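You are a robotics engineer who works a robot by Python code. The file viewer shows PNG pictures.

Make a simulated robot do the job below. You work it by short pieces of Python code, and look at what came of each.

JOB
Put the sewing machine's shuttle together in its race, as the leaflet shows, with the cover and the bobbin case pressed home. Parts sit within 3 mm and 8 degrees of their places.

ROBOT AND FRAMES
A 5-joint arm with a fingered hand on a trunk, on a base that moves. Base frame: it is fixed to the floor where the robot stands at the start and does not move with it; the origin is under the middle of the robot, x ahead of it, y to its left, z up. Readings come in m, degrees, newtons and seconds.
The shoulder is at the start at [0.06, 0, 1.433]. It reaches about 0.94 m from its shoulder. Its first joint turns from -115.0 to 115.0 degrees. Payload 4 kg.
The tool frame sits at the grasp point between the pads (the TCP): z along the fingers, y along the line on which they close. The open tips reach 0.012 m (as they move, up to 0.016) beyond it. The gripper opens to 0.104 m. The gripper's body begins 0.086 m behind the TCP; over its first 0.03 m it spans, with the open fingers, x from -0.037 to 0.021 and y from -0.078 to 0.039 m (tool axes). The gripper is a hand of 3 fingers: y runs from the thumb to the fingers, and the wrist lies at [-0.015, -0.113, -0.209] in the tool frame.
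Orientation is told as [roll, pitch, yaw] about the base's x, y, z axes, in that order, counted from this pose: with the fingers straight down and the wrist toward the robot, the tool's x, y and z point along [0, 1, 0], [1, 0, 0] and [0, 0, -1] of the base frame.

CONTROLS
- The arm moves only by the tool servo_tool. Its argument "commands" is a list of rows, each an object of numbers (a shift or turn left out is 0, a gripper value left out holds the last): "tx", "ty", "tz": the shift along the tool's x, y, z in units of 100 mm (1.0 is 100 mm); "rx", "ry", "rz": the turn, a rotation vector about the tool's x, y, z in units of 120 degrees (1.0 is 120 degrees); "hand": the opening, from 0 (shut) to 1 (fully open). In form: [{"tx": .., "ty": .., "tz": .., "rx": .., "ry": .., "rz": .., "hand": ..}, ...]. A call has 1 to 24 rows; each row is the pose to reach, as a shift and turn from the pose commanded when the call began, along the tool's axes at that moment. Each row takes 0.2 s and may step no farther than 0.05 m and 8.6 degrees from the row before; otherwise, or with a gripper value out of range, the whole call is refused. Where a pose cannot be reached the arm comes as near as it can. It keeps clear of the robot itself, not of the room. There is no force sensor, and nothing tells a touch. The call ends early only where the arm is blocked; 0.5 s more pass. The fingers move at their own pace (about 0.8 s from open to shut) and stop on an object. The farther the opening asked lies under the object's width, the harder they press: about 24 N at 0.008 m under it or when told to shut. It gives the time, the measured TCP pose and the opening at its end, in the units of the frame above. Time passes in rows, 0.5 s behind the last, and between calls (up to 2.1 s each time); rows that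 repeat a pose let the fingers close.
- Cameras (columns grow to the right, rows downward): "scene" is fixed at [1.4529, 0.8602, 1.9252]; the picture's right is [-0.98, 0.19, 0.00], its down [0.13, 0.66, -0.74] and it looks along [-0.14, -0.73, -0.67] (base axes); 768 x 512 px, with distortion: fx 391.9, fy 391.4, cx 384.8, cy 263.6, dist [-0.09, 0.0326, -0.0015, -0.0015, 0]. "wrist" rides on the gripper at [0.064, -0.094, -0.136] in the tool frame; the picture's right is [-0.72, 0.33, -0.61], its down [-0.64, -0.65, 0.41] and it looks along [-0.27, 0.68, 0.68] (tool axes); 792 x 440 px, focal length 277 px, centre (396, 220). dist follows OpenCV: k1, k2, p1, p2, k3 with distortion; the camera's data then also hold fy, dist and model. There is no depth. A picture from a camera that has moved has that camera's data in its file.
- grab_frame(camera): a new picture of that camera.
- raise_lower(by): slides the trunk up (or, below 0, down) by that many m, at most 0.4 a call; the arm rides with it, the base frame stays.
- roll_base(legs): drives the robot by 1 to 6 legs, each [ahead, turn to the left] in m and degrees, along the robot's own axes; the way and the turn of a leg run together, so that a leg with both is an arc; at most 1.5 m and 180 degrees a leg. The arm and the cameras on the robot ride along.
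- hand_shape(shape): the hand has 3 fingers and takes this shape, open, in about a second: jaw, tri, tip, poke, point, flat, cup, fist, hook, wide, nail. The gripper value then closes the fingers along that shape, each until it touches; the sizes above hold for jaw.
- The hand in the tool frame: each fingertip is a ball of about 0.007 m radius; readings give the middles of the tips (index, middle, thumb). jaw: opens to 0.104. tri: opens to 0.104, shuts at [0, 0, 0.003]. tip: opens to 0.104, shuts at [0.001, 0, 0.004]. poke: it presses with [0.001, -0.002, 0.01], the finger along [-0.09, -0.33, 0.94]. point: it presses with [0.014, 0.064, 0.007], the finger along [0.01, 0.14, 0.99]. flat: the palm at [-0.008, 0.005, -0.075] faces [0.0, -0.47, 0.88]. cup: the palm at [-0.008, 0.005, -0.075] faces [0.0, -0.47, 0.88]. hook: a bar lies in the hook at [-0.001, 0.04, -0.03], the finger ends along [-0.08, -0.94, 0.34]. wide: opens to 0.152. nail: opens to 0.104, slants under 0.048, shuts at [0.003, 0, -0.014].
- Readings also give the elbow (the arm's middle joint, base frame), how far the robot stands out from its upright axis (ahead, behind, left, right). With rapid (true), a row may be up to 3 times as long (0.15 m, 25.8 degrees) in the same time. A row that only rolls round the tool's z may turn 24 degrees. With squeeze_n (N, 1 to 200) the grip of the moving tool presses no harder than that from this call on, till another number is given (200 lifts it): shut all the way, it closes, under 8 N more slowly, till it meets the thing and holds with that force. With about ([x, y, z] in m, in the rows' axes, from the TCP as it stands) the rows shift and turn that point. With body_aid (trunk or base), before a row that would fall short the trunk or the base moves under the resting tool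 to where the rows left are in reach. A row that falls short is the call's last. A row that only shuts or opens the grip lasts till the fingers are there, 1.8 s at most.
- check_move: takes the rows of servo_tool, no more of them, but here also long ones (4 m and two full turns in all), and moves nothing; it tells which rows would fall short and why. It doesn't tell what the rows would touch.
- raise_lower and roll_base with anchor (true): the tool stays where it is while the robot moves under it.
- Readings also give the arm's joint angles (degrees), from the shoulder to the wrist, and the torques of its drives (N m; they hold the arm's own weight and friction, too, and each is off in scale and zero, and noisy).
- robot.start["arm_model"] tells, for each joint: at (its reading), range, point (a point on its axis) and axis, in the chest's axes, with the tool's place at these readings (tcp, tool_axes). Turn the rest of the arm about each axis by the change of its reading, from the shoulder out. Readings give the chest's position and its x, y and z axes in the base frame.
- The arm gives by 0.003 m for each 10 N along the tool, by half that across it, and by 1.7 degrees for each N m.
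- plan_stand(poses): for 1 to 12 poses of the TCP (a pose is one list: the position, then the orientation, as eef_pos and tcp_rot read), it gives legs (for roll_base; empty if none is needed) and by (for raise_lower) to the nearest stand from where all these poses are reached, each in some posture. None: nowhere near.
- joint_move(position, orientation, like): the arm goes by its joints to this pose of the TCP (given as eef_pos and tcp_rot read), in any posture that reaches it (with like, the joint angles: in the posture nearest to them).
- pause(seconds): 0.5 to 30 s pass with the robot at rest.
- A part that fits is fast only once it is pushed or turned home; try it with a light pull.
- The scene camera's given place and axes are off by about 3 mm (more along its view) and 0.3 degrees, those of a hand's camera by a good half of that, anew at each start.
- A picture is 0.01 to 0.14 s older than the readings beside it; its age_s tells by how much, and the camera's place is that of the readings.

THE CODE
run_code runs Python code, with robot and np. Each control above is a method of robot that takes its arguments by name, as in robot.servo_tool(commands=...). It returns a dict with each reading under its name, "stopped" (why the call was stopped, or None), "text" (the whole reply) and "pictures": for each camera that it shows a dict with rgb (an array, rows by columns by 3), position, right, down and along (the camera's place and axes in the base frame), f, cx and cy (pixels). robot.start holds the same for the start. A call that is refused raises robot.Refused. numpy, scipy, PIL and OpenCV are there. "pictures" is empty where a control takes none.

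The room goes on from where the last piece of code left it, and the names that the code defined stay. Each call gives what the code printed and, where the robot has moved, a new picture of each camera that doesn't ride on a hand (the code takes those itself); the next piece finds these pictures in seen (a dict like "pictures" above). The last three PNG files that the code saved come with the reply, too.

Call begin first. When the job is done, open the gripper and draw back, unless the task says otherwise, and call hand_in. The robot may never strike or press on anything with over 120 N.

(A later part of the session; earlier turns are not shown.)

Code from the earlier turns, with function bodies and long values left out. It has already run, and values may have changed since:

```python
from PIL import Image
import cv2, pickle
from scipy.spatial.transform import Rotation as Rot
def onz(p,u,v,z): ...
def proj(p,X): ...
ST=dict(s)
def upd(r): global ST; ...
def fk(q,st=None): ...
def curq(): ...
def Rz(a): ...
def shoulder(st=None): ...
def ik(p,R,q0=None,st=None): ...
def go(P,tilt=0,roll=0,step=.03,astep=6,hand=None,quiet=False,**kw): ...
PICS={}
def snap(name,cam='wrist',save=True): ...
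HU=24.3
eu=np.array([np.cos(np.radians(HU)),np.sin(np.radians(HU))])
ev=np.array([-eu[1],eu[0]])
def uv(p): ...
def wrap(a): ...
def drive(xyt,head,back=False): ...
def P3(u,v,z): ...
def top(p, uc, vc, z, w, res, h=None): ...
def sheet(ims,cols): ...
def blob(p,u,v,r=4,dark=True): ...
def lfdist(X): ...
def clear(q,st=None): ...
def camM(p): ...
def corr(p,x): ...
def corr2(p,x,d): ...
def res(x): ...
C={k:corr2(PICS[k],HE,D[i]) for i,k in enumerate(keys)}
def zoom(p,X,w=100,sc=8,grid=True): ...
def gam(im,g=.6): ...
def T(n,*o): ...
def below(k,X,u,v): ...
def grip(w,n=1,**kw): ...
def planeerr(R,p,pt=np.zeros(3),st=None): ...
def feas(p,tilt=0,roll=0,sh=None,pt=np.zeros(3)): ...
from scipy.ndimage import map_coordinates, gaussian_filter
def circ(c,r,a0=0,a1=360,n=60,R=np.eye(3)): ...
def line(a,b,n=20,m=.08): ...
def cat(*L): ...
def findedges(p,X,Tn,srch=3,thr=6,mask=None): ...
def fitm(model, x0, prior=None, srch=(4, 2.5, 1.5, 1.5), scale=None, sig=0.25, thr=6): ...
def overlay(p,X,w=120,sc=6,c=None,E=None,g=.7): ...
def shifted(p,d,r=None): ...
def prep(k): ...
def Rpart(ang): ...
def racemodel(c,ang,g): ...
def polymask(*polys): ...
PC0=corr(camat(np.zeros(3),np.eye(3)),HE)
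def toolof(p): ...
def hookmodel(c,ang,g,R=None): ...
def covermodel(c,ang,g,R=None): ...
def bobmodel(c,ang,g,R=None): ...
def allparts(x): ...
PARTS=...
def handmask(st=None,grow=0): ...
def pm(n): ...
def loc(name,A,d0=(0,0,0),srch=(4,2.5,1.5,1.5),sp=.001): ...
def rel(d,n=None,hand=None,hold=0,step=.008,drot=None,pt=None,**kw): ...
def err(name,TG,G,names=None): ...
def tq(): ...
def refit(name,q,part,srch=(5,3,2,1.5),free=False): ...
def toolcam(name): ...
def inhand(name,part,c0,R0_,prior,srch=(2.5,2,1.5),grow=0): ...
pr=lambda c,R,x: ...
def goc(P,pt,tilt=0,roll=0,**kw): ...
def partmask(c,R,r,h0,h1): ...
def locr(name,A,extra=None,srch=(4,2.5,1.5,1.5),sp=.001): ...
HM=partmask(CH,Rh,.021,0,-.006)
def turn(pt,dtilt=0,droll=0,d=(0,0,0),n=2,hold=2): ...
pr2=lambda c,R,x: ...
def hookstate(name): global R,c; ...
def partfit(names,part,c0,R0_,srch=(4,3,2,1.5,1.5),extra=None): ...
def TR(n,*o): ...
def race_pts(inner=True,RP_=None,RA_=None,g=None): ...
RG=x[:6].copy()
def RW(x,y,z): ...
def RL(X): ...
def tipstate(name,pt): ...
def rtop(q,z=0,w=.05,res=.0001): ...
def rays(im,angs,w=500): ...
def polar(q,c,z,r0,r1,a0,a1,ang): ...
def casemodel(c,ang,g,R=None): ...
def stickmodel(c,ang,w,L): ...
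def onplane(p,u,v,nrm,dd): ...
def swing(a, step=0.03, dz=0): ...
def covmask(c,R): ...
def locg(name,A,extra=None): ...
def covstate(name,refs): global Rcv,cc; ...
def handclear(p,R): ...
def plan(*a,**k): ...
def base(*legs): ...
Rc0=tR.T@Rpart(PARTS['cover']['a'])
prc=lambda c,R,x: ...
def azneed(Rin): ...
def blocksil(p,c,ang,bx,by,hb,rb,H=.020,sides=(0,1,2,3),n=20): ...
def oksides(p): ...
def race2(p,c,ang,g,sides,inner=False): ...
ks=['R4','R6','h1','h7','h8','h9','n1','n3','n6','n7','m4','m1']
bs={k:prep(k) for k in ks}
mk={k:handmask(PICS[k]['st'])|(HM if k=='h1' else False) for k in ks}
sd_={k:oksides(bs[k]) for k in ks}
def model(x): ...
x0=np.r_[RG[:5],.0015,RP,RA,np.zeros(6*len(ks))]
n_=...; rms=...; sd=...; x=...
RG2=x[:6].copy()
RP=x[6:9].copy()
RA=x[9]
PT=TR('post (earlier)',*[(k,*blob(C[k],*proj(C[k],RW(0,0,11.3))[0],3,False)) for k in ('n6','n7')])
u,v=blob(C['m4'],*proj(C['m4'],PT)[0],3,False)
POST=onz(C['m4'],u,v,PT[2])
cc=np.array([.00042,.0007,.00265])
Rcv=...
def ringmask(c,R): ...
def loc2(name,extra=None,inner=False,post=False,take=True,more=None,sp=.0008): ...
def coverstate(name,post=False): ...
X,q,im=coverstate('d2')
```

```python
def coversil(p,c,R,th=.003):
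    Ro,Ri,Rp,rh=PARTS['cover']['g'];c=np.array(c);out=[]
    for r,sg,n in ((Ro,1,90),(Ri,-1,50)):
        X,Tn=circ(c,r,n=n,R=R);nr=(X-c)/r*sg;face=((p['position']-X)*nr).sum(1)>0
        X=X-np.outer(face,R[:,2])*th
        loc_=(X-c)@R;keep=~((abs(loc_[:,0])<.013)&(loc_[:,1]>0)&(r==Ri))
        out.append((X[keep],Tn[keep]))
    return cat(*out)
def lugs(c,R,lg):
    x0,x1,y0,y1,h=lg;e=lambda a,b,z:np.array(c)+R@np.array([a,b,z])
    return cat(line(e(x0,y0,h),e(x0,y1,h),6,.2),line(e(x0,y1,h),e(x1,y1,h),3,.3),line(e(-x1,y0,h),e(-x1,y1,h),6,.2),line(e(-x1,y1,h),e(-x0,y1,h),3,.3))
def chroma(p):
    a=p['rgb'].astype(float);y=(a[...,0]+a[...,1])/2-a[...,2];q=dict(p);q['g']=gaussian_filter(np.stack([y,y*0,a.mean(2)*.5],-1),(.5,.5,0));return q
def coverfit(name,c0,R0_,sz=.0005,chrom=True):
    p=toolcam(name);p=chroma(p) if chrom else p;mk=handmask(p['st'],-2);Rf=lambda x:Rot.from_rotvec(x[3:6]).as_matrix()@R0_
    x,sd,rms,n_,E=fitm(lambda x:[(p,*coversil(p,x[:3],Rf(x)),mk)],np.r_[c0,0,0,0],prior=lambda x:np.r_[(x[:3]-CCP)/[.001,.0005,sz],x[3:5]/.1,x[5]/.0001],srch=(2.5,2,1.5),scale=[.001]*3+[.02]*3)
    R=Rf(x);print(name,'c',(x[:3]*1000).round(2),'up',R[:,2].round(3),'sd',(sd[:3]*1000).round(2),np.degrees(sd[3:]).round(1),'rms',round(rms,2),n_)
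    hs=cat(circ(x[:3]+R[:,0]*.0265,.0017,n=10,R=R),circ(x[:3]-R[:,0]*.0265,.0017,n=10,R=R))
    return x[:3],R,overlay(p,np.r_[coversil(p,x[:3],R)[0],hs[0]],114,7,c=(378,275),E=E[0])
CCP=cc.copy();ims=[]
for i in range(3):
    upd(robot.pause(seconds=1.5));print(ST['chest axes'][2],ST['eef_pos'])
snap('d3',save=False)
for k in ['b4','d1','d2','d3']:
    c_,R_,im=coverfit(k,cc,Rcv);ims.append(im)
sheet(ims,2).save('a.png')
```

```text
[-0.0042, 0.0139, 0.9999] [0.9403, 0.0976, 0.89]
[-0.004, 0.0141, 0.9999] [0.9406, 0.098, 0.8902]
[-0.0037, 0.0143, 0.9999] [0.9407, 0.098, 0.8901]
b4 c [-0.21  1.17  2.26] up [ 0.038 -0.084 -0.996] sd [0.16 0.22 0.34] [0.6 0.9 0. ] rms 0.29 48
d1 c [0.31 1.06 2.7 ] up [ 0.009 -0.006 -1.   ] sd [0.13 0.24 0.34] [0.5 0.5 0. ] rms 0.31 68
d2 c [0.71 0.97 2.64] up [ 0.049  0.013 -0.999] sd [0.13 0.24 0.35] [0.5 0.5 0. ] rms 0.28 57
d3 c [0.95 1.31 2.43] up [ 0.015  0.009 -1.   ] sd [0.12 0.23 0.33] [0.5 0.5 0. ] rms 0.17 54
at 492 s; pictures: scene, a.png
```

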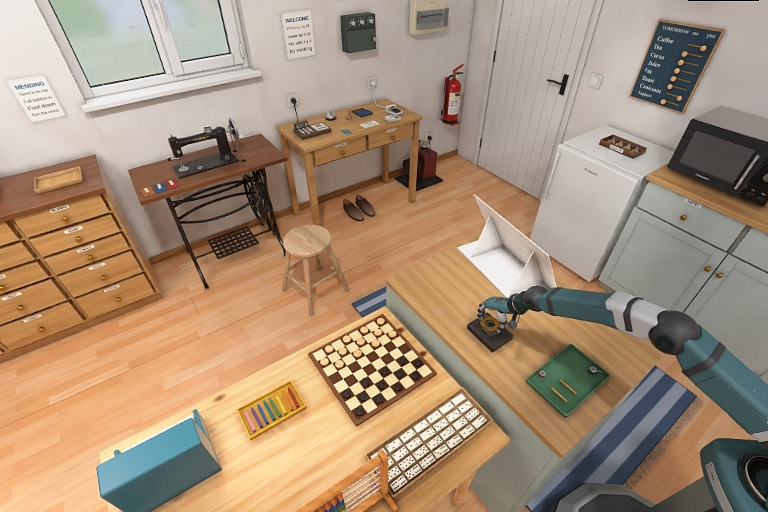

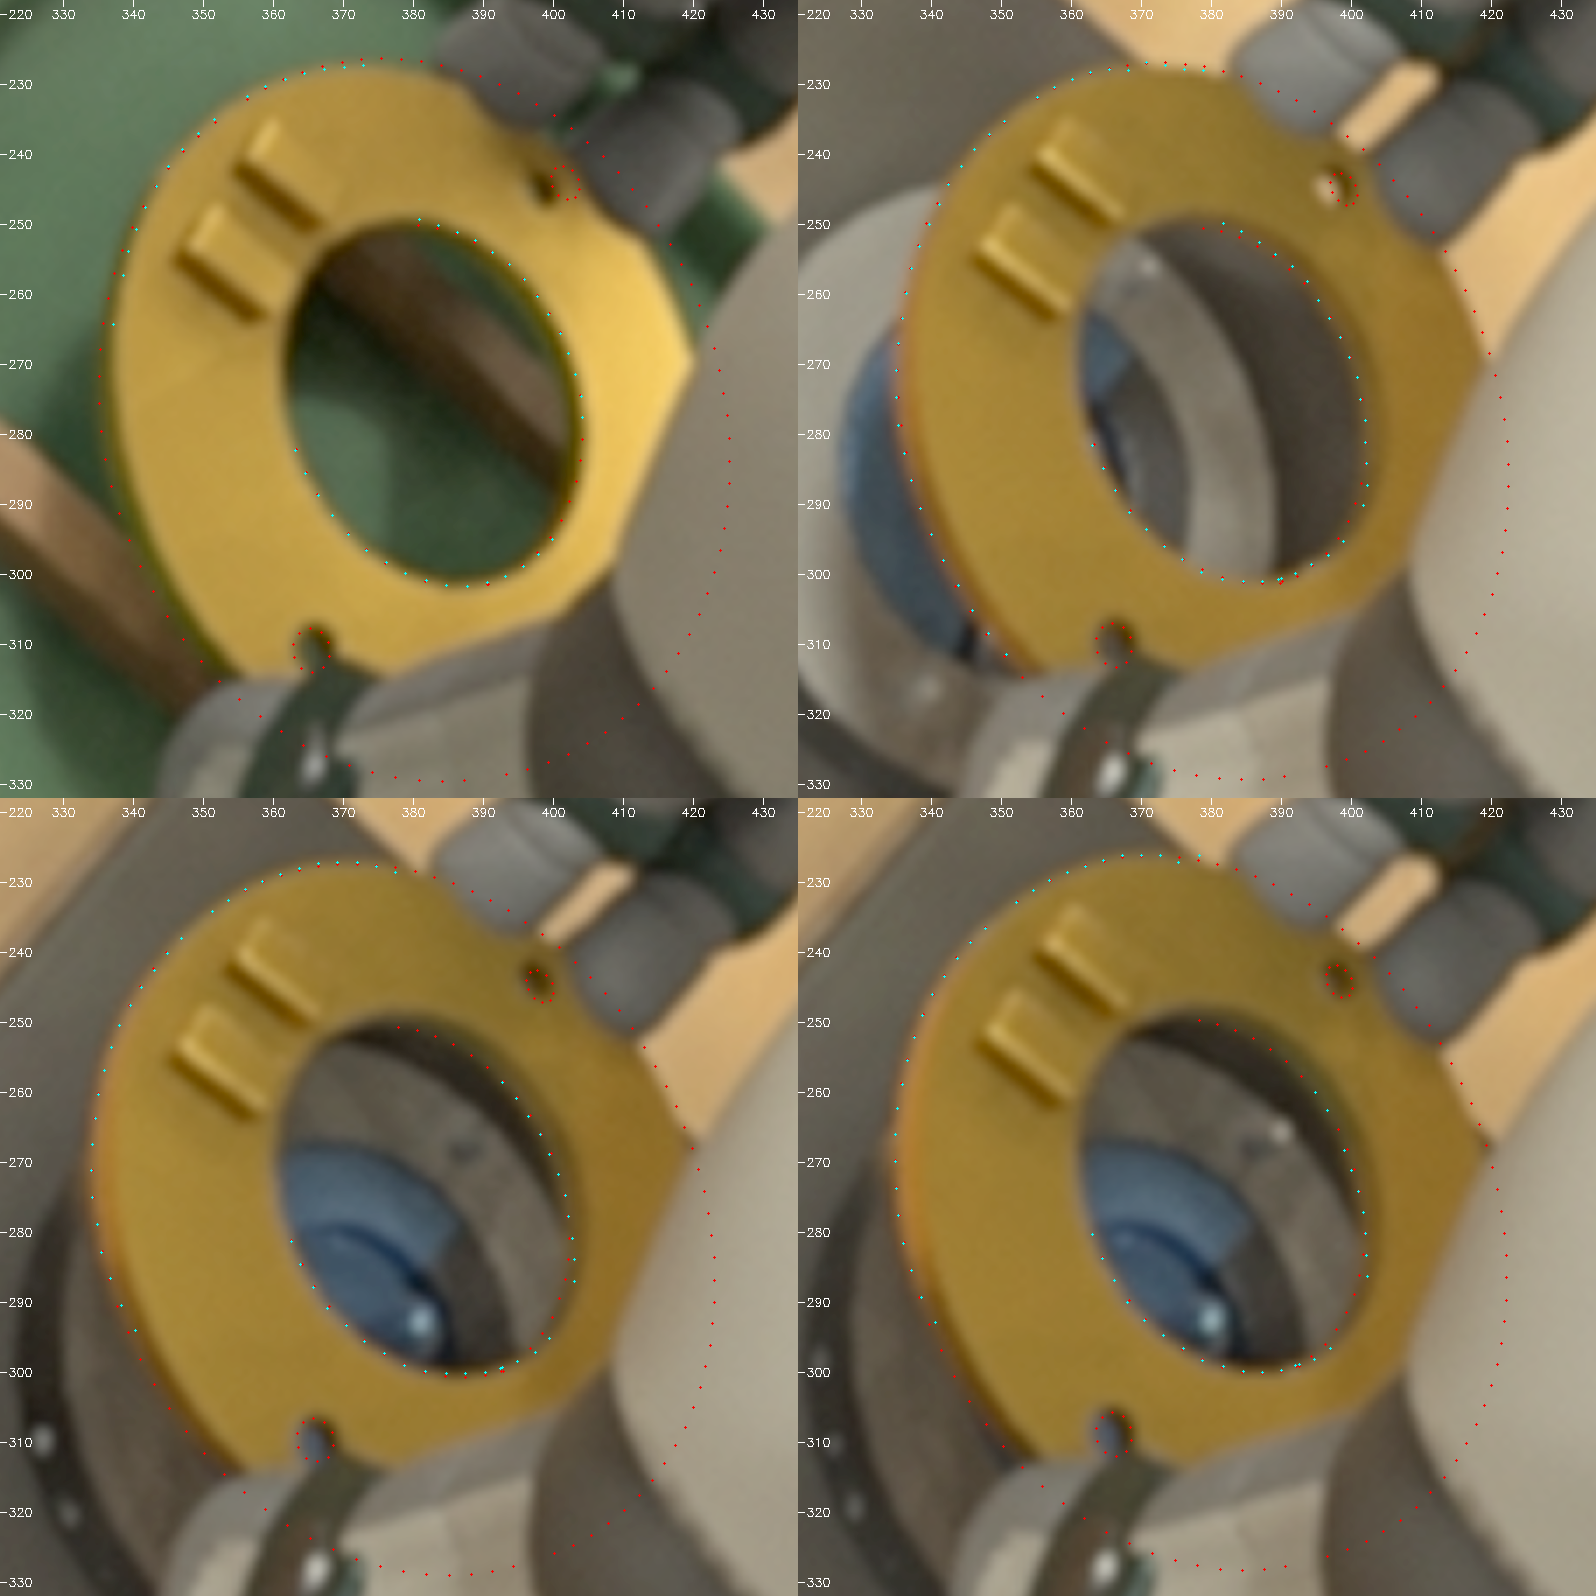

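```python
def tiltuv(): z=np.array(ST['chest axes'][2]);return np.array([z[:2]@eu,z[:2]@ev]).round(4)
rel([0,0,.02]);go(P3(.30,-.2,.905),0,0,step=.012)
b=uv(ST['robot x, y, heading']);base([(b[1]-.331)/np.sin(np.radians(39.6)),0],[0,20])
go(P3(.30,-.2,.905),0,0,step=.012)
base([0,wrap(HU-ST['robot x, y, heading'][2])]);print(tiltuv())
b=uv(ST['robot x, y, heading']);base([.345-b[0],0]);print(tiltuv())
upd(robot.pause(seconds=2));print(tiltuv())
R_,az=feas(RP+[0,0,.003],pt=cc);print(az,azneed(Rcv),ik(RP+[0,0,.006],R_),uv(shoulder()))
```

```text
t 498.7 pos [0.695, 0.2388, 0.9061] rpy [0.9, -0.3, -78.2] open 0.0553 q [62.6, 33.7, 119.0, -9.4, 0.4] base [0.5249, 0.7663, -15.3] chestz 1.1465 stop None
base [0.386 0.331] -19.3 hand [ 0.524 -0.206] 0.9039 q [ 62.7  32.2 120.4  -9.7   0.7] stop None  [-0.0001, 0.0, 1.0]
t 505.8 pos [0.6978, 0.2436, 0.9061] rpy [0.1, 0.0, -82.6] open 0.0551 q [87.3, 32.2, 120.0, -9.3, -0.1] base [0.5576, 0.7595, 4.9] chestz 1.144 stop None
base [0.381 0.332] -0.1 hand [ 0.491 -0.195] 0.9071 q [ 87.4  32.9 119.1  -9.    0.3] stop None  [0.0113, 0.0084, 0.9999]
[0.0138 0.003 ]
base [0.341 0.331] -0.1 hand [ 0.454 -0.201] 0.9017 q [ 87.4  34.7 116.9  -7.9   0.1] stop None  [0.0079, 0.0104, 0.9999]
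[0.0115 0.0062]
[ 0.0158 -0.0003]
-65.58374342417629 -64.34220430550877 (array([88.4772, 67.2341, 55.831 , 19.9013,  1.5191]), np.float64(0.0054586627867201296), np.float64(0.013834253158294932)) [0.4229 0.3282]
at 511 s; pictures: scene
```

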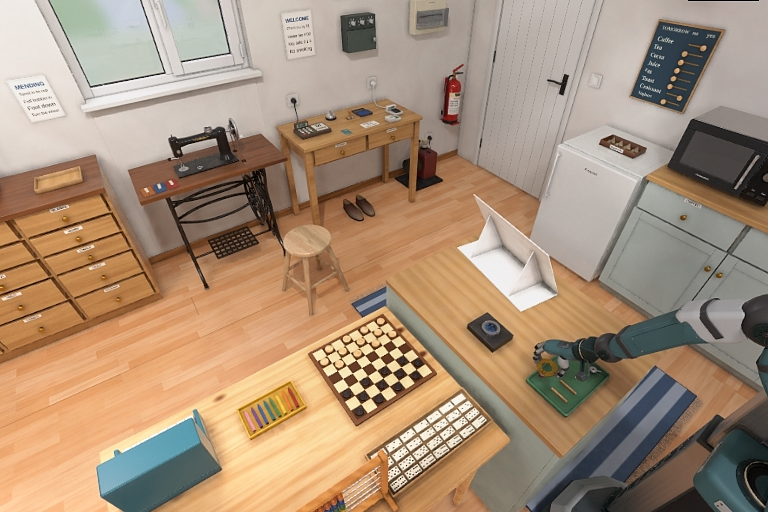

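```python
base([0,-19]);print(tiltuv())
R_,az=feas(RP+[0,0,.003],pt=cc);print(az,azneed(Rcv),uv(shoulder()))
dd=np.radians(az-azneed(Rcv))*.74/np.cos(np.radians(20));print(dd)
if abs(dd)>.004: base([dd,0]);print(tiltuv())
R_,az=feas(RP+[0,0,.003],pt=cc);print(az,azneed(Rcv),uv(shoulder()),ik(RP+[0,0,.006],R_))
```

```text
base [0.347 0.332] -19.4 hand [ 0.265 -0.199] 0.9062 q [ 87.3  32.4 119.7  -9.1   0.1] stop None  [0.0002, 0.0001, 1.0]
[0.0002 0.    ]
-63.0148022602307 -64.34220430550877 [0.402  0.3096]
0.018244239020032412
base [0.365 0.324] -19.4 hand [ 0.281 -0.204] 0.905 q [ 87.4  32.4 119.7  -9.1   0.1] stop None  [-0.0004, -0.0001, 1.0]
[-0.0004  0.0001]
-64.24263437988635 -64.34220430550877 [0.4185 0.303 ] (array([69.1748, 62.2487, 65.7801, 14.9744, -0.0179]), np.float64(0.006086951711461166), np.float64(0.014949722004023168))
at 514 s; pictures: scene
```

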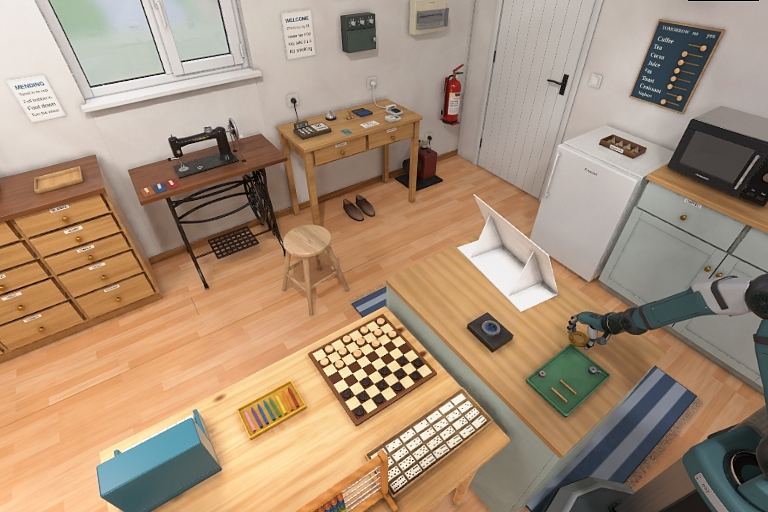

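```python
go(P3(.42,-.3,.905),0,0,step=.012)
goc(RP+[0,0,.03],cc,0,0,step=.01);upd(robot.pause(seconds=1));print(tiltuv())
X,q,im=coverstate('d4');c_,R_,im2=coverfit('d4',cc,Rcv)
sheet([im,im2],2).save('b.png')
```

```text
t 517.7 pos [0.8499, 0.1978, 0.9043] rpy [0.2, 0.2, -66.9] open 0.0553 q [71.8, 40.8, 102.7, -0.3, 0.2] base [0.541, 0.7443, 4.9] chestz 1.1439 stop None
t 520.9 pos [0.9305, 0.092, 0.8911] rpy [0.0, -0.1, -64.3] open 0.0553 q [69.3, 60.0, 66.5, 16.4, 0.0] base [0.541, 0.7443, 4.9] chestz 1.1439 stop None
[-0.     -0.0001]
d4 shift [-0.98  0.51  0.55] sd [0.24 0.22 0.29] rms 0.31 93 read-vis [-0.2 -1.4 -0.8] tq [  0.62 -28.91  -9.55  -0.5    0.09]
  cover top in race [ 0.1  -0.08 31.07] yaw 0.0 up [-0.003 -0.001  1.   ] [0.0, -0.0001, 1.0]
d4 c [0.98 1.18 2.46] up [ 0.037  0.01  -0.999] sd [0.13 0.22 0.33] [0.5 0.5 0. ] rms 0.43 62
at 522 s; pictures: scene, b.png
```

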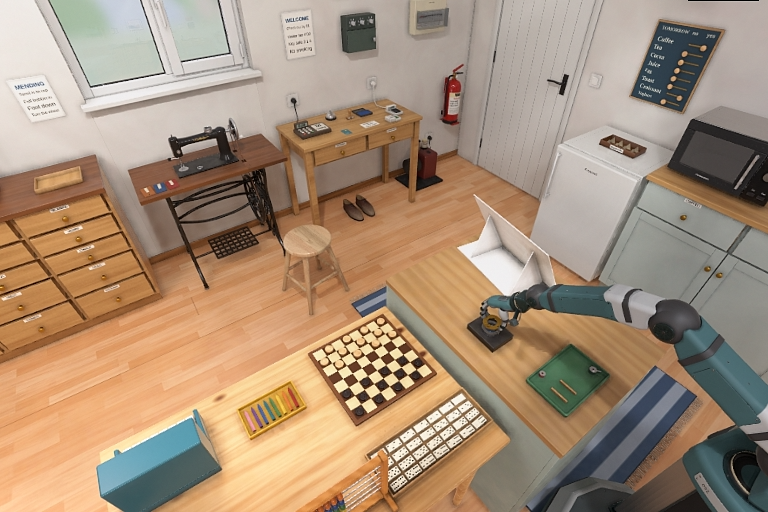

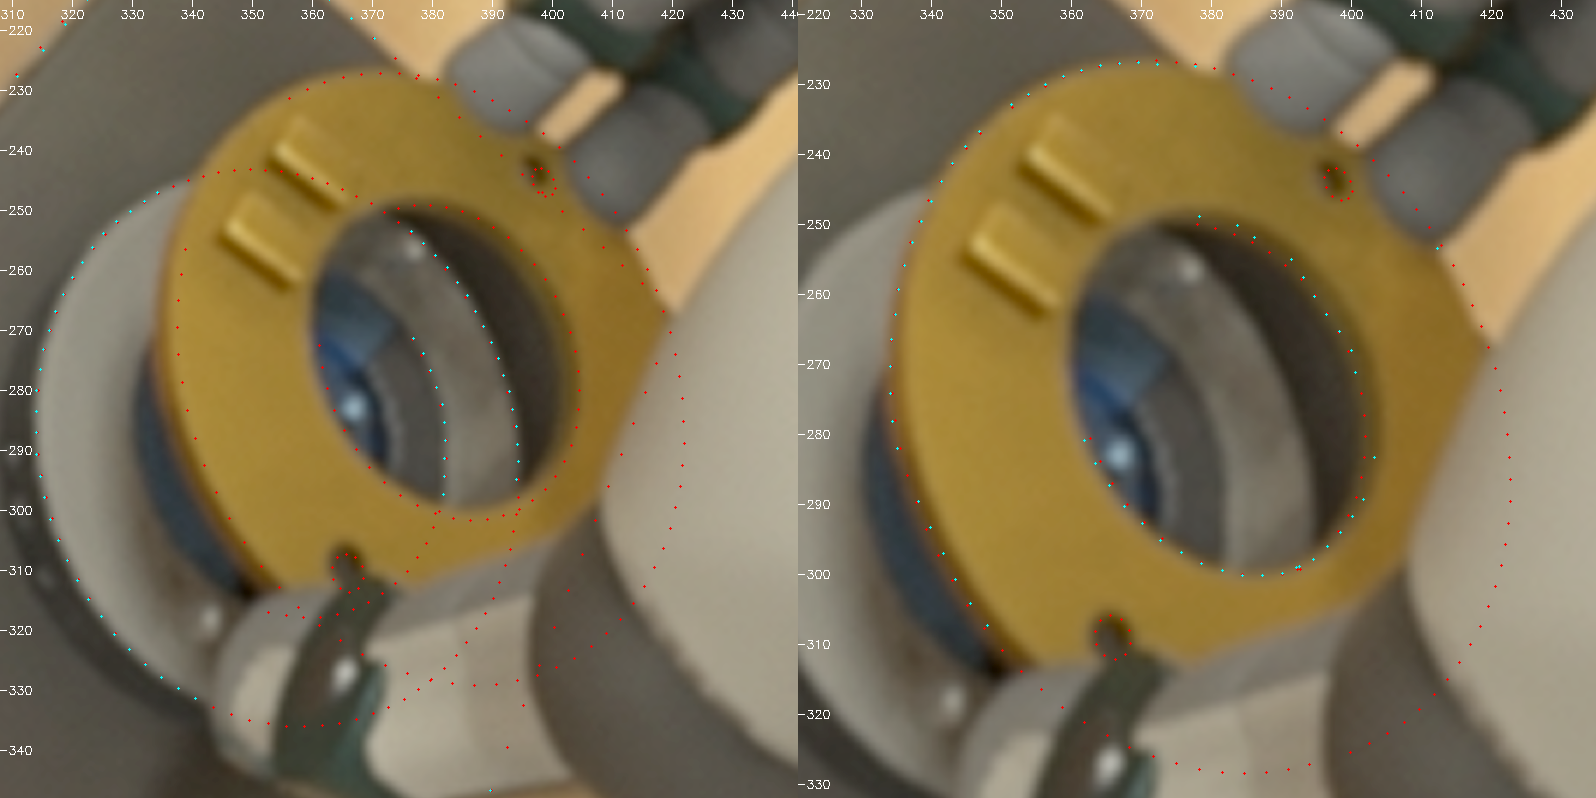

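```python
cc,Rcv=c_,R_;CCP=np.array([.0009,.001,.0025])
def coverstate(name,post=True):
    global cc,Rcv
    snap(name,save=False)
    cc,Rcv,im2=coverfit(name,cc,Rcv)
    q,tp,tR=loc2(name,ringmask(cc,Rcv),inner=True,post=post,take=False)
    W=tR@Rcv;X=tp+tR@cc;yaw=np.degrees(np.arctan2(*W[1::-1,1]))-RA
    hs=[RL(X+W@np.array([sg*.0265,0,-.003])).round(1) for sg in (-1,1)]
    print('  cover top in race',RL(X).round(2),'yaw',round(yaw,2),'up',(Rpart(RA).T@W[:,2]).round(3),'hole mouths',hs)
    return X,q,im2
X=X+toolof(q)[1]@(cc-np.array([.00042,.0007,.00265]))
rel(RW(0,0,17)-X,step=.004,hold=2);X,q,im=coverstate('d5');ims=[im]
rel(RW(0,0,11.5)-X,step=.002,hold=2);X,q,im=coverstate('d6');ims.append(im)
sheet(ims+[overlay(q,q['A'][0],200,4,c=(360,290),E=q['E'])],3).save('a.png')
```

```text
d5 c [0.96 1.39 2.22] up [ 0.013  0.059 -0.998] sd [0.13 0.25 0.35] [0.4 0.6 0. ] rms 0.22 47
  post px diff [ 0.28 -0.26]
d5 shift [-0.33  0.92  0.64] sd [0.22 0.23 0.27] rms 0.35 66 read-vis [-0.4 -1.  -0.8] tq [  0.5  -29.24  -9.67  -0.48   0.1 ]
  cover top in race [-0.72  0.37 17.39] yaw 0.11 up [0.056 0.014 0.998] hole mouths [array([-27.3,   0.3,  15.9]), array([25.6,  0.4, 12.9])]
d6 c [0.93 1.43 2.28] up [ 0.011  0.055 -0.998] sd [0.13 0.25 0.35] [0.4 0.6 0. ] rms 0.21 47
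  post px diff [ 0.38 -0.34]
d6 shift [ 0.68  1.18 -0.11] sd [0.22 0.23 0.27] rms 0.42 58 read-vis [-0.  -1.1 -0.3] tq [  0.65 -29.07  -9.53  -0.49   0.1 ]
  cover top in race [ 0.42 -0.11 12.3 ] yaw 0.15 up [0.052 0.013 0.999] hole mouths [array([-26.2,  -0.2,  10.7]), array([26.7, -0.1,  7.9])]
at 524 s; pictures: scene
```

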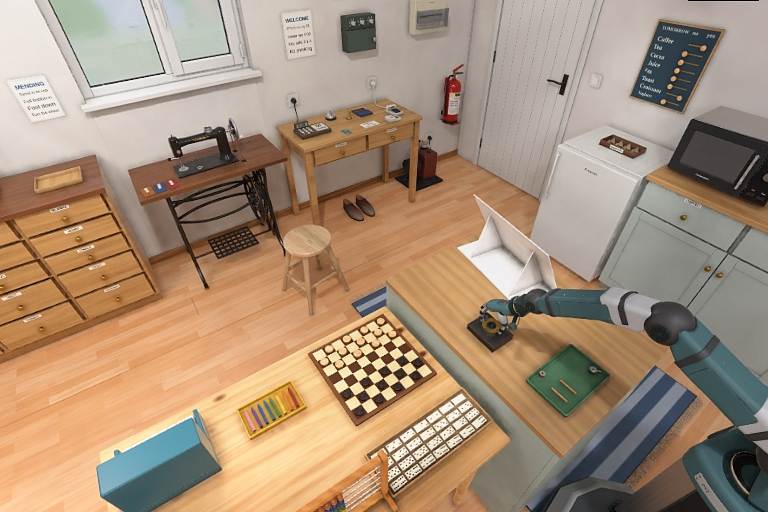

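View /workdir/runs/start0/a.png

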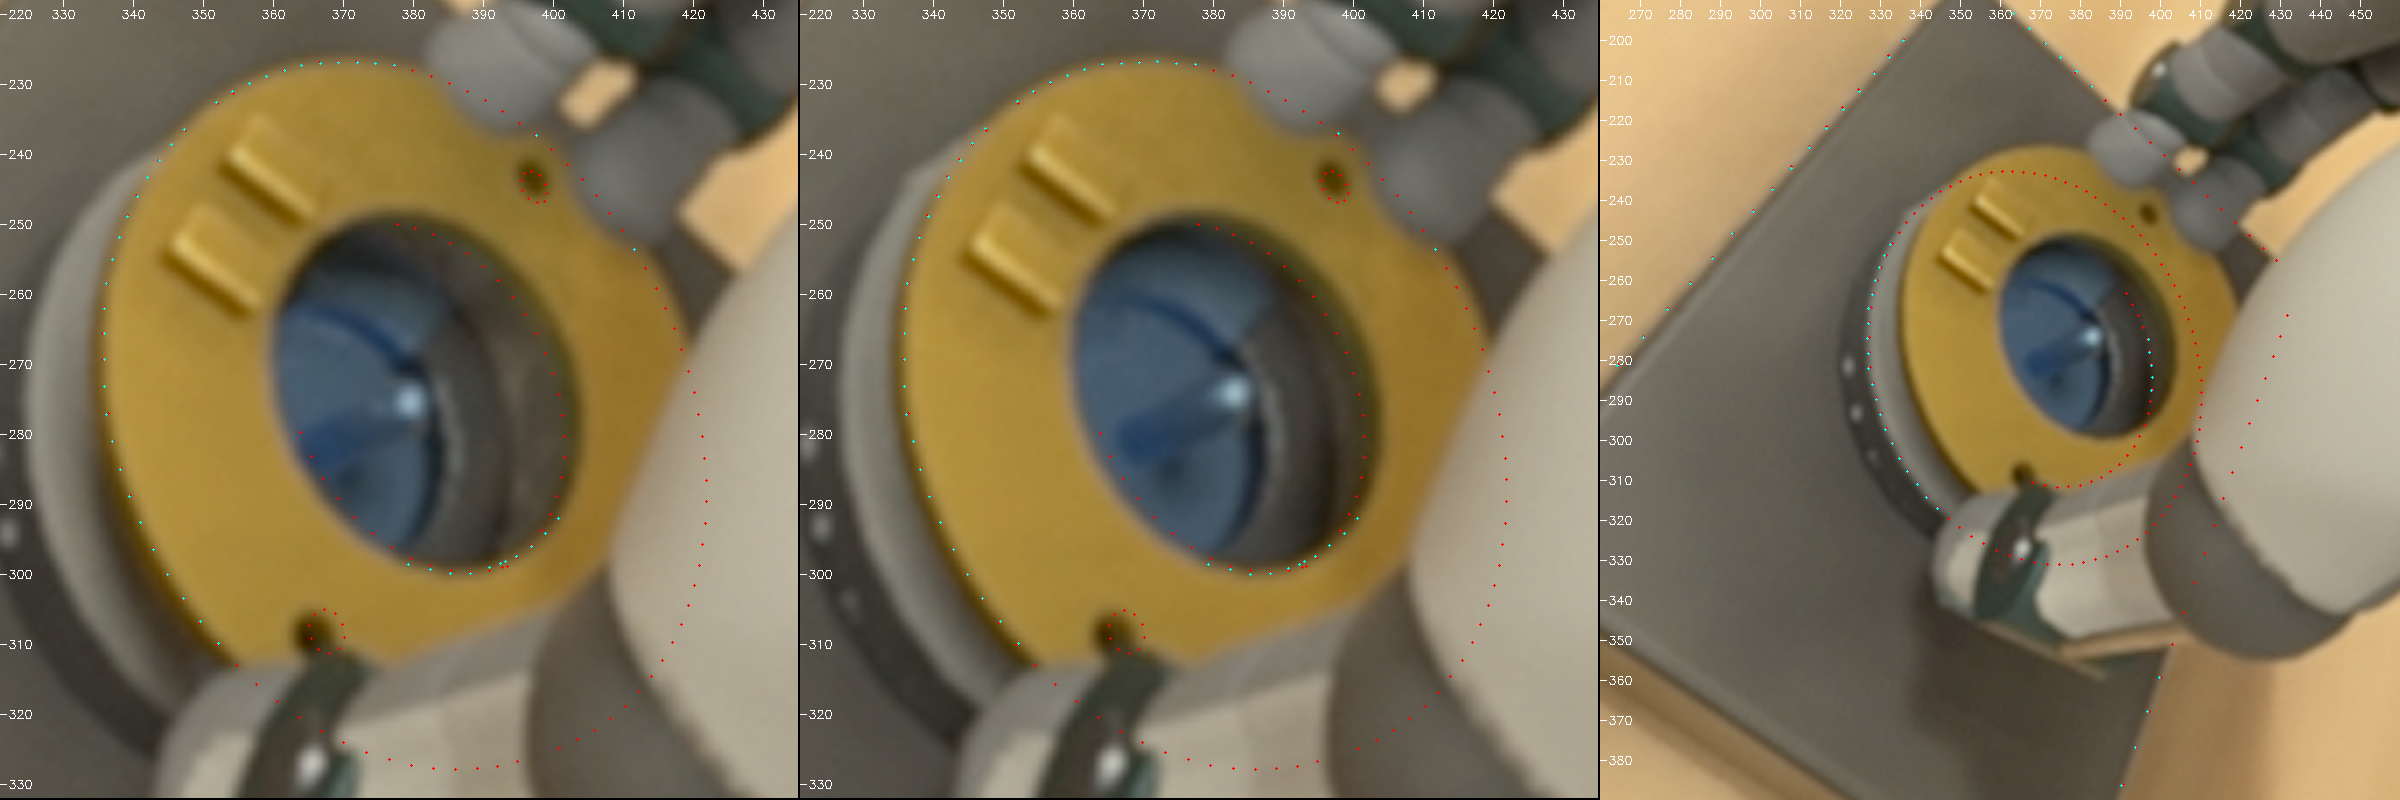

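```python
def coverfit(name,c0,R0_,sz=.0005):
    p=toolcam(name);mk=handmask(p['st'],-4);Rf=lambda x:Rot.from_rotvec(x[3:6]).as_matrix()@R0_;g=PARTS['cover']['g']
    def mod(x):
        R=Rf(x);c=x[:3]
        return cat(circ(c,g[0],n=90,R=R),circ(c,g[1],130,410,44,R),circ(c+R[:,0]*g[2],g[3],n=16,R=R),circ(c-R[:,0]*g[2],g[3],n=16,R=R))
    x,sd,rms,n_,E=fitm(lambda x:[(p,*mod(x),mk)],np.r_[c0,0,0,0],prior=lambda x:np.r_[(x[:3]-CCP)/[.001,.0005,sz],x[3:6]/.1],srch=(2,1.5,1.5),scale=[.001]*3+[.02]*3)
    R=Rf(x);print(name,'c',(x[:3]*1000).round(2),'up',R[:,2].round(3),'dir',round(np.degrees(np.arctan2(R[0,1],R[1,1])),2),'sd',(sd[:3]*1000).round(2),np.degrees(sd[3:]).round(1),'rms',round(rms,2),n_)
    return x[:3],R,overlay(p,mod(x)[0],114,7,c=(378,275),E=E[0])
Rflat=np.array([[np.sin(np.radians(-2.5)),np.sin(np.radians(87.5)),0],[np.cos(np.radians(-2.5)),np.cos(np.radians(87.5)),0],[0,0,-1.]])
cc,Rcv=np.array([.0013,.001,.0025]),Rflat
for k in ['b4','d5']: coverfit(k,cc,Rcv)
X,q,im=coverstate('d7');Image.fromarray(im).save('b.png')
```

```text
b4 c [0.34 0.83 2.83] up [ 0.008 -0.002 -1.   ] dir 87.57 sd [0.12 0.2  0.29] [0.3 0.4 0.3] rms 0.17 99
d5 c [1.27 1.36 2.88] up [ 0.044  0.008 -0.999] dir 88.57 sd [0.13 0.2  0.29] [0.3 0.4 0.3] rms 0.16 103
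d7 c [1.26 1.39 2.96] up [ 0.041  0.008 -0.999] dir 88.57 sd [0.13 0.21 0.3 ] [0.3 0.4 0.3] rms 0.18 102
  post px diff [ 0.36 -0.34]
d7 shift [ 0.69  1.21 -0.08] sd [0.22 0.23 0.27] rms 0.38 55 read-vis [-0.  -1.1 -0.3] tq [  0.65 -29.07  -9.53  -0.49   0.1 ]
  cover top in race [ 0.35  0.24 11.65] yaw 1.14 up [0.003 0.04  0.999] hole mouths [array([-26.2,  -0.4,   8.7]), array([26.8,  0.6,  8.6])]
at 524 s; pictures: b.png
```

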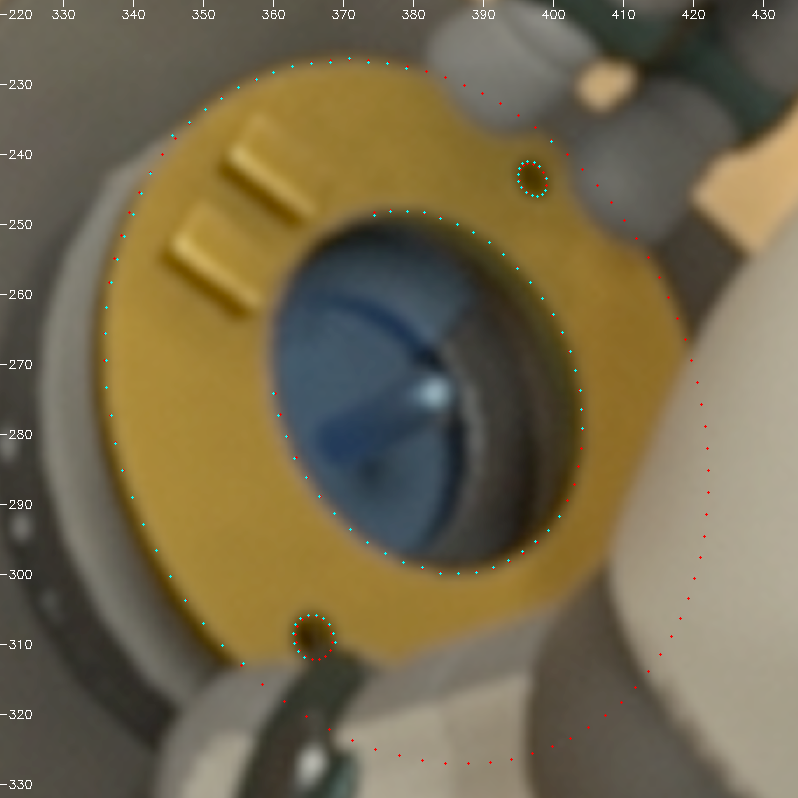

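```python
turn(cc,0,1.4,d=RW(0,.1,10.2)-X);X,q,im=coverstate('d8');t0=tq();ims=[im]
for zt in (9.2,8.2,7.2,6.2):
    d=RW(0,.1,zt)-X;d[:2]*=.5;rel(d,hold=2);X,q,im=coverstate('d9');ims.append(im);dt=tq()-t0;print('    dt',dt)
    if dt[3]>.16 or dt[2]>1.1 or abs(dt[0])>.9: print('contact');break
sheet(ims[-2:],2).save('b.png')
```

```text
d8 c [1.26 1.43 3.  ] up [ 0.036  0.007 -0.999] dir 88.65 sd [0.13 0.21 0.3 ] [0.3 0.4 0.3] rms 0.2 104
  post px diff [ 0.11 -0.39]
d8 shift [0.48 0.96 0.73] sd [0.22 0.23 0.25] rms 0.33 52 read-vis [ 0.2 -1.4 -0.6] tq [  0.79 -28.83  -9.37  -0.46   0.09]
  cover top in race [-0.21  0.   10.22] yaw 0.2 up [0.005 0.025 1.   ] hole mouths [array([-26.7,  -0.2,   7.4]), array([26.3,  0. ,  7.1])]
d9 c [1.28 1.35 2.91] up [ 0.038  0.006 -0.999] dir 86.68 sd [0.13 0.22 0.31] [0.3 0.4 0.4] rms 0.2 100
  post px diff [-0.41  0.3 ]
d9 shift [0.62 1.55 1.22] sd [0.22 0.27 0.26] rms 0.34 35 read-vis [-1.2 -2.4 -1.2] tq [  0.71 -28.84  -9.58  -0.45   0.09]
  cover top in race [-1.39  0.71  9.24] yaw -1.76 up [0.002 0.026 1.   ] hole mouths [array([-27.9,   1.4,   6.3]), array([25.1, -0.2,  6.2])]
    dt [-0.08 -0.01 -0.21  0.01  0.  ]
d9 c [1.45 1.25 2.83] up [ 0.021  0.012 -1.   ] dir 88.17 sd [0.13 0.22 0.31] [0.3 0.4 0.4] rms 0.22 94
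  post px diff [-0.22  0.29]
d9 shift [1.4  0.66 1.02] sd [0.21 0.26 0.25] rms 0.22 35 read-vis [-1.2 -1.8 -1.3] tq [  1.39 -29.16  -9.66  -0.58   0.08]
  cover top in race [-1.03  0.6   8.07] yaw -0.31 up [0.012 0.01  1.   ] hole mouths [array([-27.6,   0.7,   5.4]), array([25.4,  0.4,  4.8])]
    dt [ 0.6  -0.33 -0.29 -0.12 -0.01]
d9 c [1.58 1.06 2.96] up [ 0.012  0.011 -1.   ] dir 89.57 sd [0.13 0.21 0.3 ] [0.3 0.4 0.5] rms 0.2 101
  post px diff [-0.09  0.29]
d9 shift [1.49 0.56 0.97] sd [0.21 0.26 0.25] rms 0.16 34 read-vis [-1.2 -1.8 -1.2] tq [  1.91 -28.73 -10.51  -0.73   0.05]
  cover top in race [-0.77  0.54  7.69] yaw 1.08 up [0.012 0.002 1.   ] hole mouths [array([-27.3,   0. ,   5. ]), array([25.7,  1. ,  4.4])]
    dt [ 1.12  0.1  -1.14 -0.27 -0.04]
contact
at 527 s; pictures: scene, b.png
```

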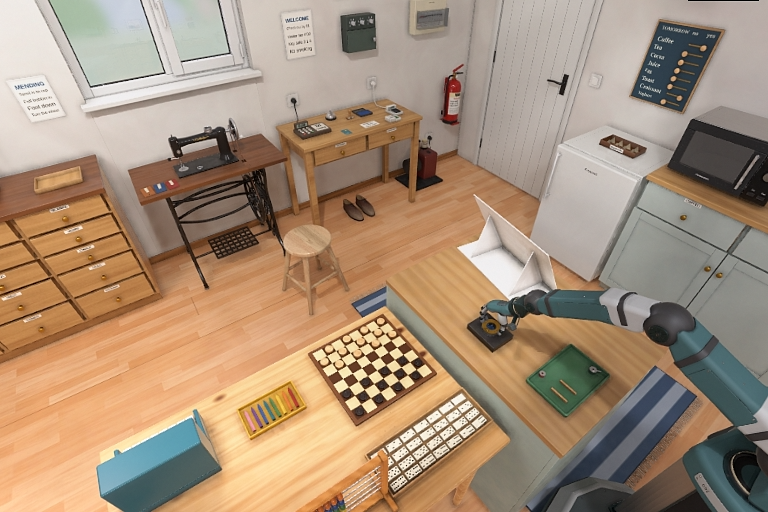

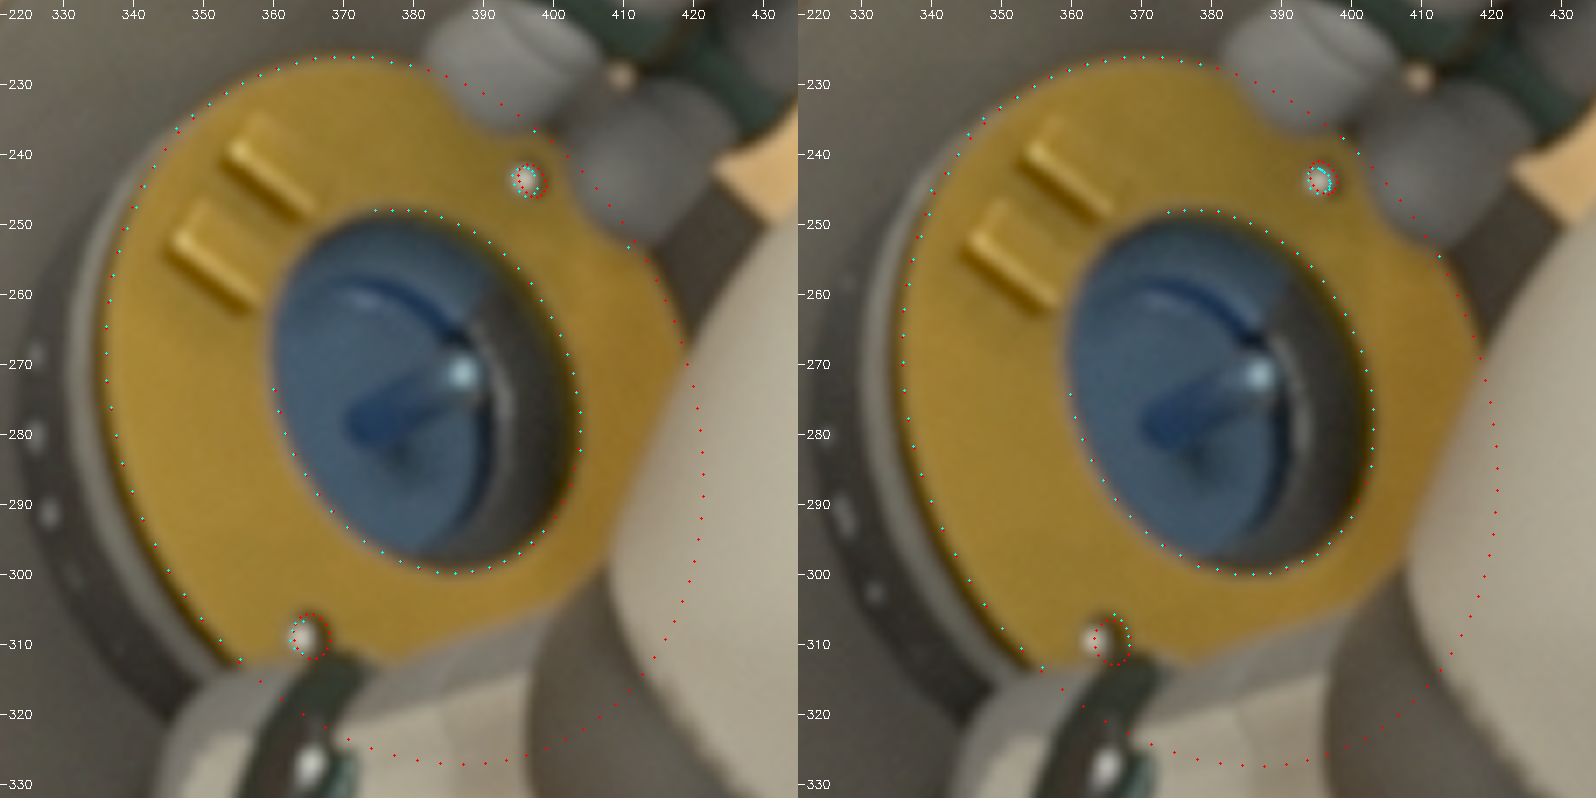

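```python
def force(t0):
    # external force on the tool (world), from torque changes
    q=curq();p,R,pts=fk(q);p=p+R@np.array([0,0,.003]);Jm=[]
    for i in range(5):
        dq=q.copy();dq[i]+=.01;p2,R2,_=fk(dq);Jm.append((p2+R2@np.array([0,0,.003])-p)/np.radians(.01))
    w=1/np.array([.15,.45,.3,.05,.02]);F=np.linalg.lstsq(np.array(Jm)*w[:,None],-(tq()-t0)*w,rcond=None)[0];return F
t0=np.array([.72,-28.95,-9.5,-.47,.09]);F=force(t0);print(Rpart(RA).T@F)
ims=[]
for i in range(3):
    rel(np.r_[np.clip(F[:2]*.0002,-.0006,.0006),-.001],hold=2);X,q,im=coverstate('d10');F=force(t0);print('    F',(Rpart(RA).T@F).round(1));ims.append(im)
    if F[2]>6: break
sheet(ims[-2:],2).save('a.png')
```

```text
[-1.5612  1.5173  0.3037]
d10 c [1.56 1.06 2.85] up [ 0.004  0.012 -1.   ] dir 90.28 sd [0.13 0.2  0.29] [0.3 0.4 0.4] rms 0.16 102
  post px diff [-0.26 -0.07]
d10 shift [0.05 1.4  1.27] sd [0.21 0.26 0.25] rms 0.24 34 read-vis [-0.6 -1.7 -2. ] tq [  1.9  -28.61 -10.19  -0.73   0.06]
  cover top in race [-0.58  0.35  7.12] yaw 1.78 up [ 0.014 -0.008  1.   ] hole mouths [array([-27.1,  -0.5,   4.5]), array([25.9,  1.2,  3.8])]
    F [-1.8  1.5  0.8]
d10 c [1.47 1.06 2.89] up [ 0.009  0.006 -1.   ] dir 90.12 sd [0.13 0.2  0.29] [0.3 0.4 0.4] rms 0.18 101
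  post px diff [-0.03  0.13]
d10 shift [-0.03  0.86  0.78] sd [0.21 0.26 0.25] rms 0.16 34 read-vis [-0.8 -1.7 -1.9] tq [  1.18 -28.43  -9.21  -0.57   0.08]
  cover top in race [-0.91  0.56  5.95] yaw 1.62 up [ 0.006 -0.002  1.   ] hole mouths [array([-27.4,  -0.2,   3.1]), array([25.6,  1.3,  2.8])]
    F [-1.2  0.5  1.3]
d10 c [1.29 1.09 2.7 ] up [ 0.  0. -1.] dir 90.05 sd [0.13 0.21 0.3 ] [0.3 0.4 0.4] rms 0.18 94
  post px diff [-0.23  0.23]
d10 shift [-0.3   1.05  0.51] sd [0.21 0.26 0.25] rms 0.22 34 read-vis [-0.4 -2.2 -1.5] tq [  0.77 -28.11  -8.44  -0.42   0.07]
  cover top in race [-0.96  0.49  5.56] yaw 1.62 up [-0.002 -0.012  1.   ] hole mouths [array([-27.4,  -0.2,   2.5]), array([25.5,  1.3,  2.6])]
    F [-0.7  0.1  2. ]
at 529 s; pictures: scene, a.png
```

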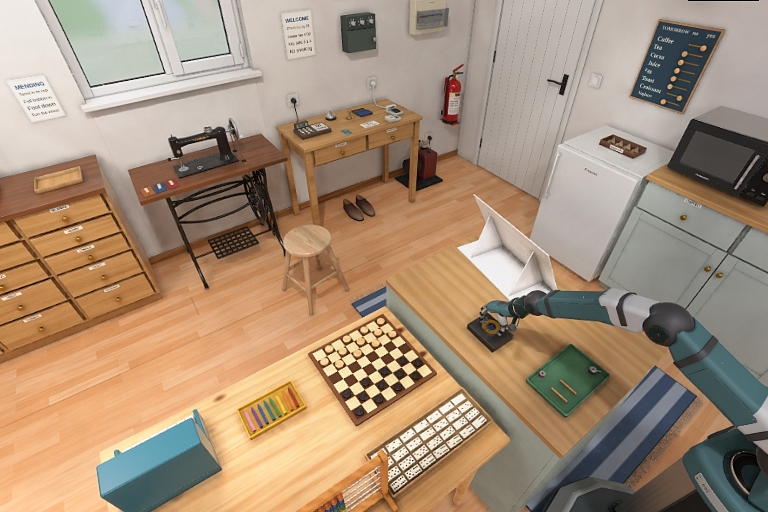

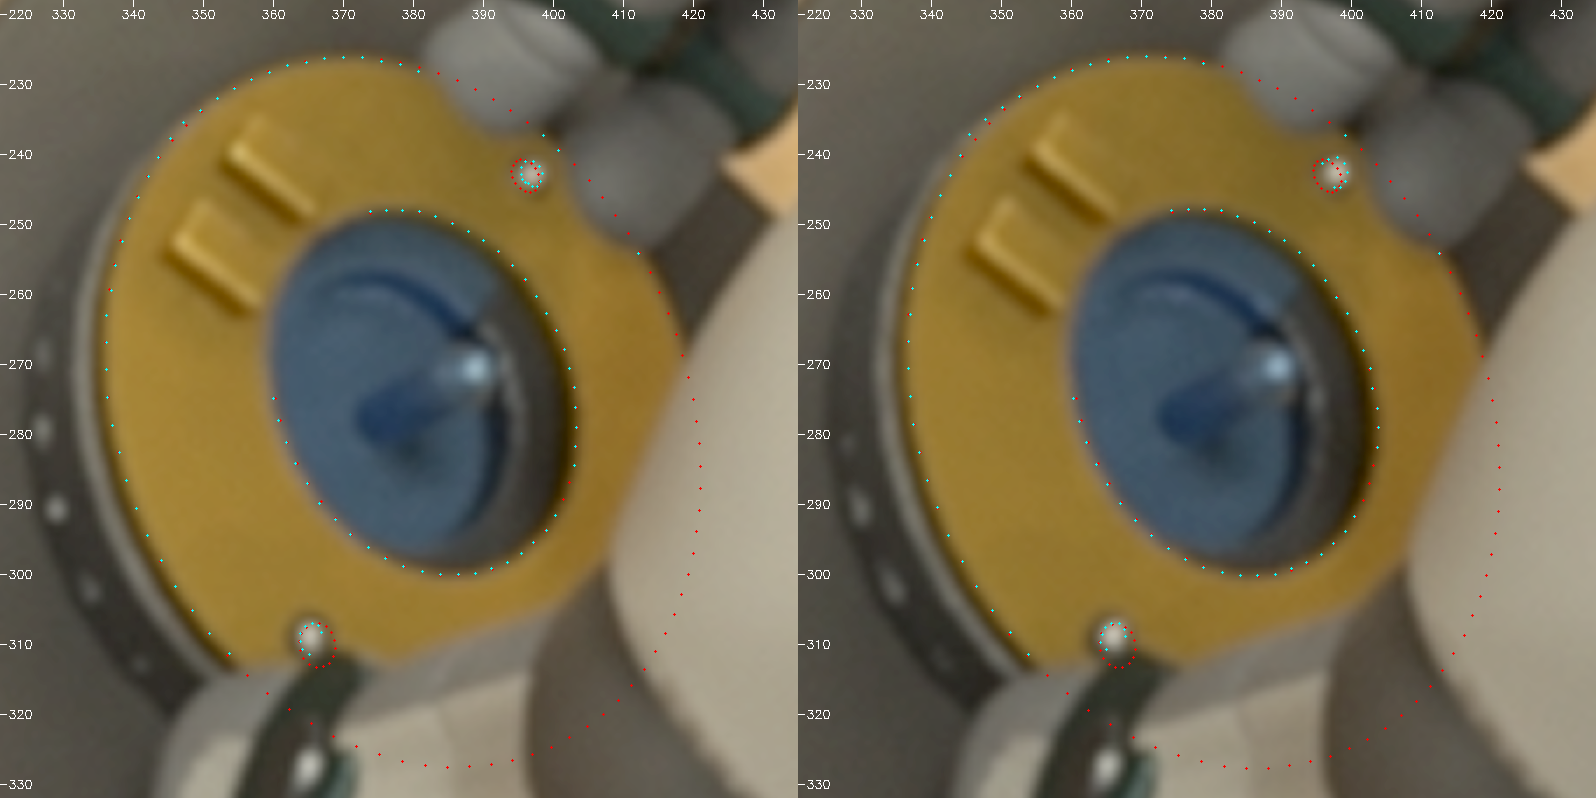

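```python
grip(.072,5,squeeze_n=200);rel([0,0,.03],step=.006)
go(P3(.41,-.46,.905),5,0,step=.012);upd(robot.pause(seconds=.5))
def blockloc(name,take=True,sp=.0008):
    # race located from the block and, if given, the seated cover
    if take: snap(name,save=False)
    p=prep(name);mk=handmask(p['st']);sides=oksides(p);g=PARTS['cover']['g']
    def model(x):
        q=shifted(p,x[:3],x[3:6]);R=Rpart(RA)@Rot.from_rotvec([x[9],x[10],0]).as_matrix();c=RW(*(x[6:9]*1000))
        return [(q,*cat(blocksil(q,RP,RA,RG2[3],RG2[4],RG2[2],RG2[5],sides=sides),circ(c,g[0],n=80,R=R),circ(c,g[1],130,410,40,R)),mk)]
    x,sd,rms,n_,E=fitm(model,np.r_[np.zeros(8),.0035,0,0],prior=lambda x:np.r_[x[:3]/sp,x[3:6]/.0012,x[6:8]/.0002,(x[8]-.0035)/.003,x[9:]/.05],srch=(4,2.5,1.5,1.5),scale=.001)
    q,X_,_,_=model(x)[0];C[name]=q;q['E']=E[0];q['A']=(X_,)
    print(name,'shift',(x[:3]*1000).round(2),'cover',(x[6:9]*1000).round(2),'tilt',np.degrees(x[9:]).round(2),'sd',(sd[6:9]*1000).round(2),'rms',round(rms,2),n_);return q
q=blockloc('e1')
sheet([overlay(q,q['A'][0],133,6,c=proj(q,RP)[0],E=q['E']),gam(zoom(q,RP,133,6)[0],.7)],2).save('b.png')
```

```text
t 534.0 pos [0.9047, 0.0456, 0.9015] rpy [0.0, -4.7, -67.6] open 0.0744 q [72.5, 62.6, 60.9, 14.9, 0.1] base [0.541, 0.7444, 4.9] chestz 1.1439 stop None
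e1 shift [-0.84 -0.16  0.68] cover [-0.28 -0.5   4.64] tilt [0.76 0.2 ] sd [0.11 0.08 0.3 ] rms 0.16 188
at 535 s; pictures: scene, b.png
```

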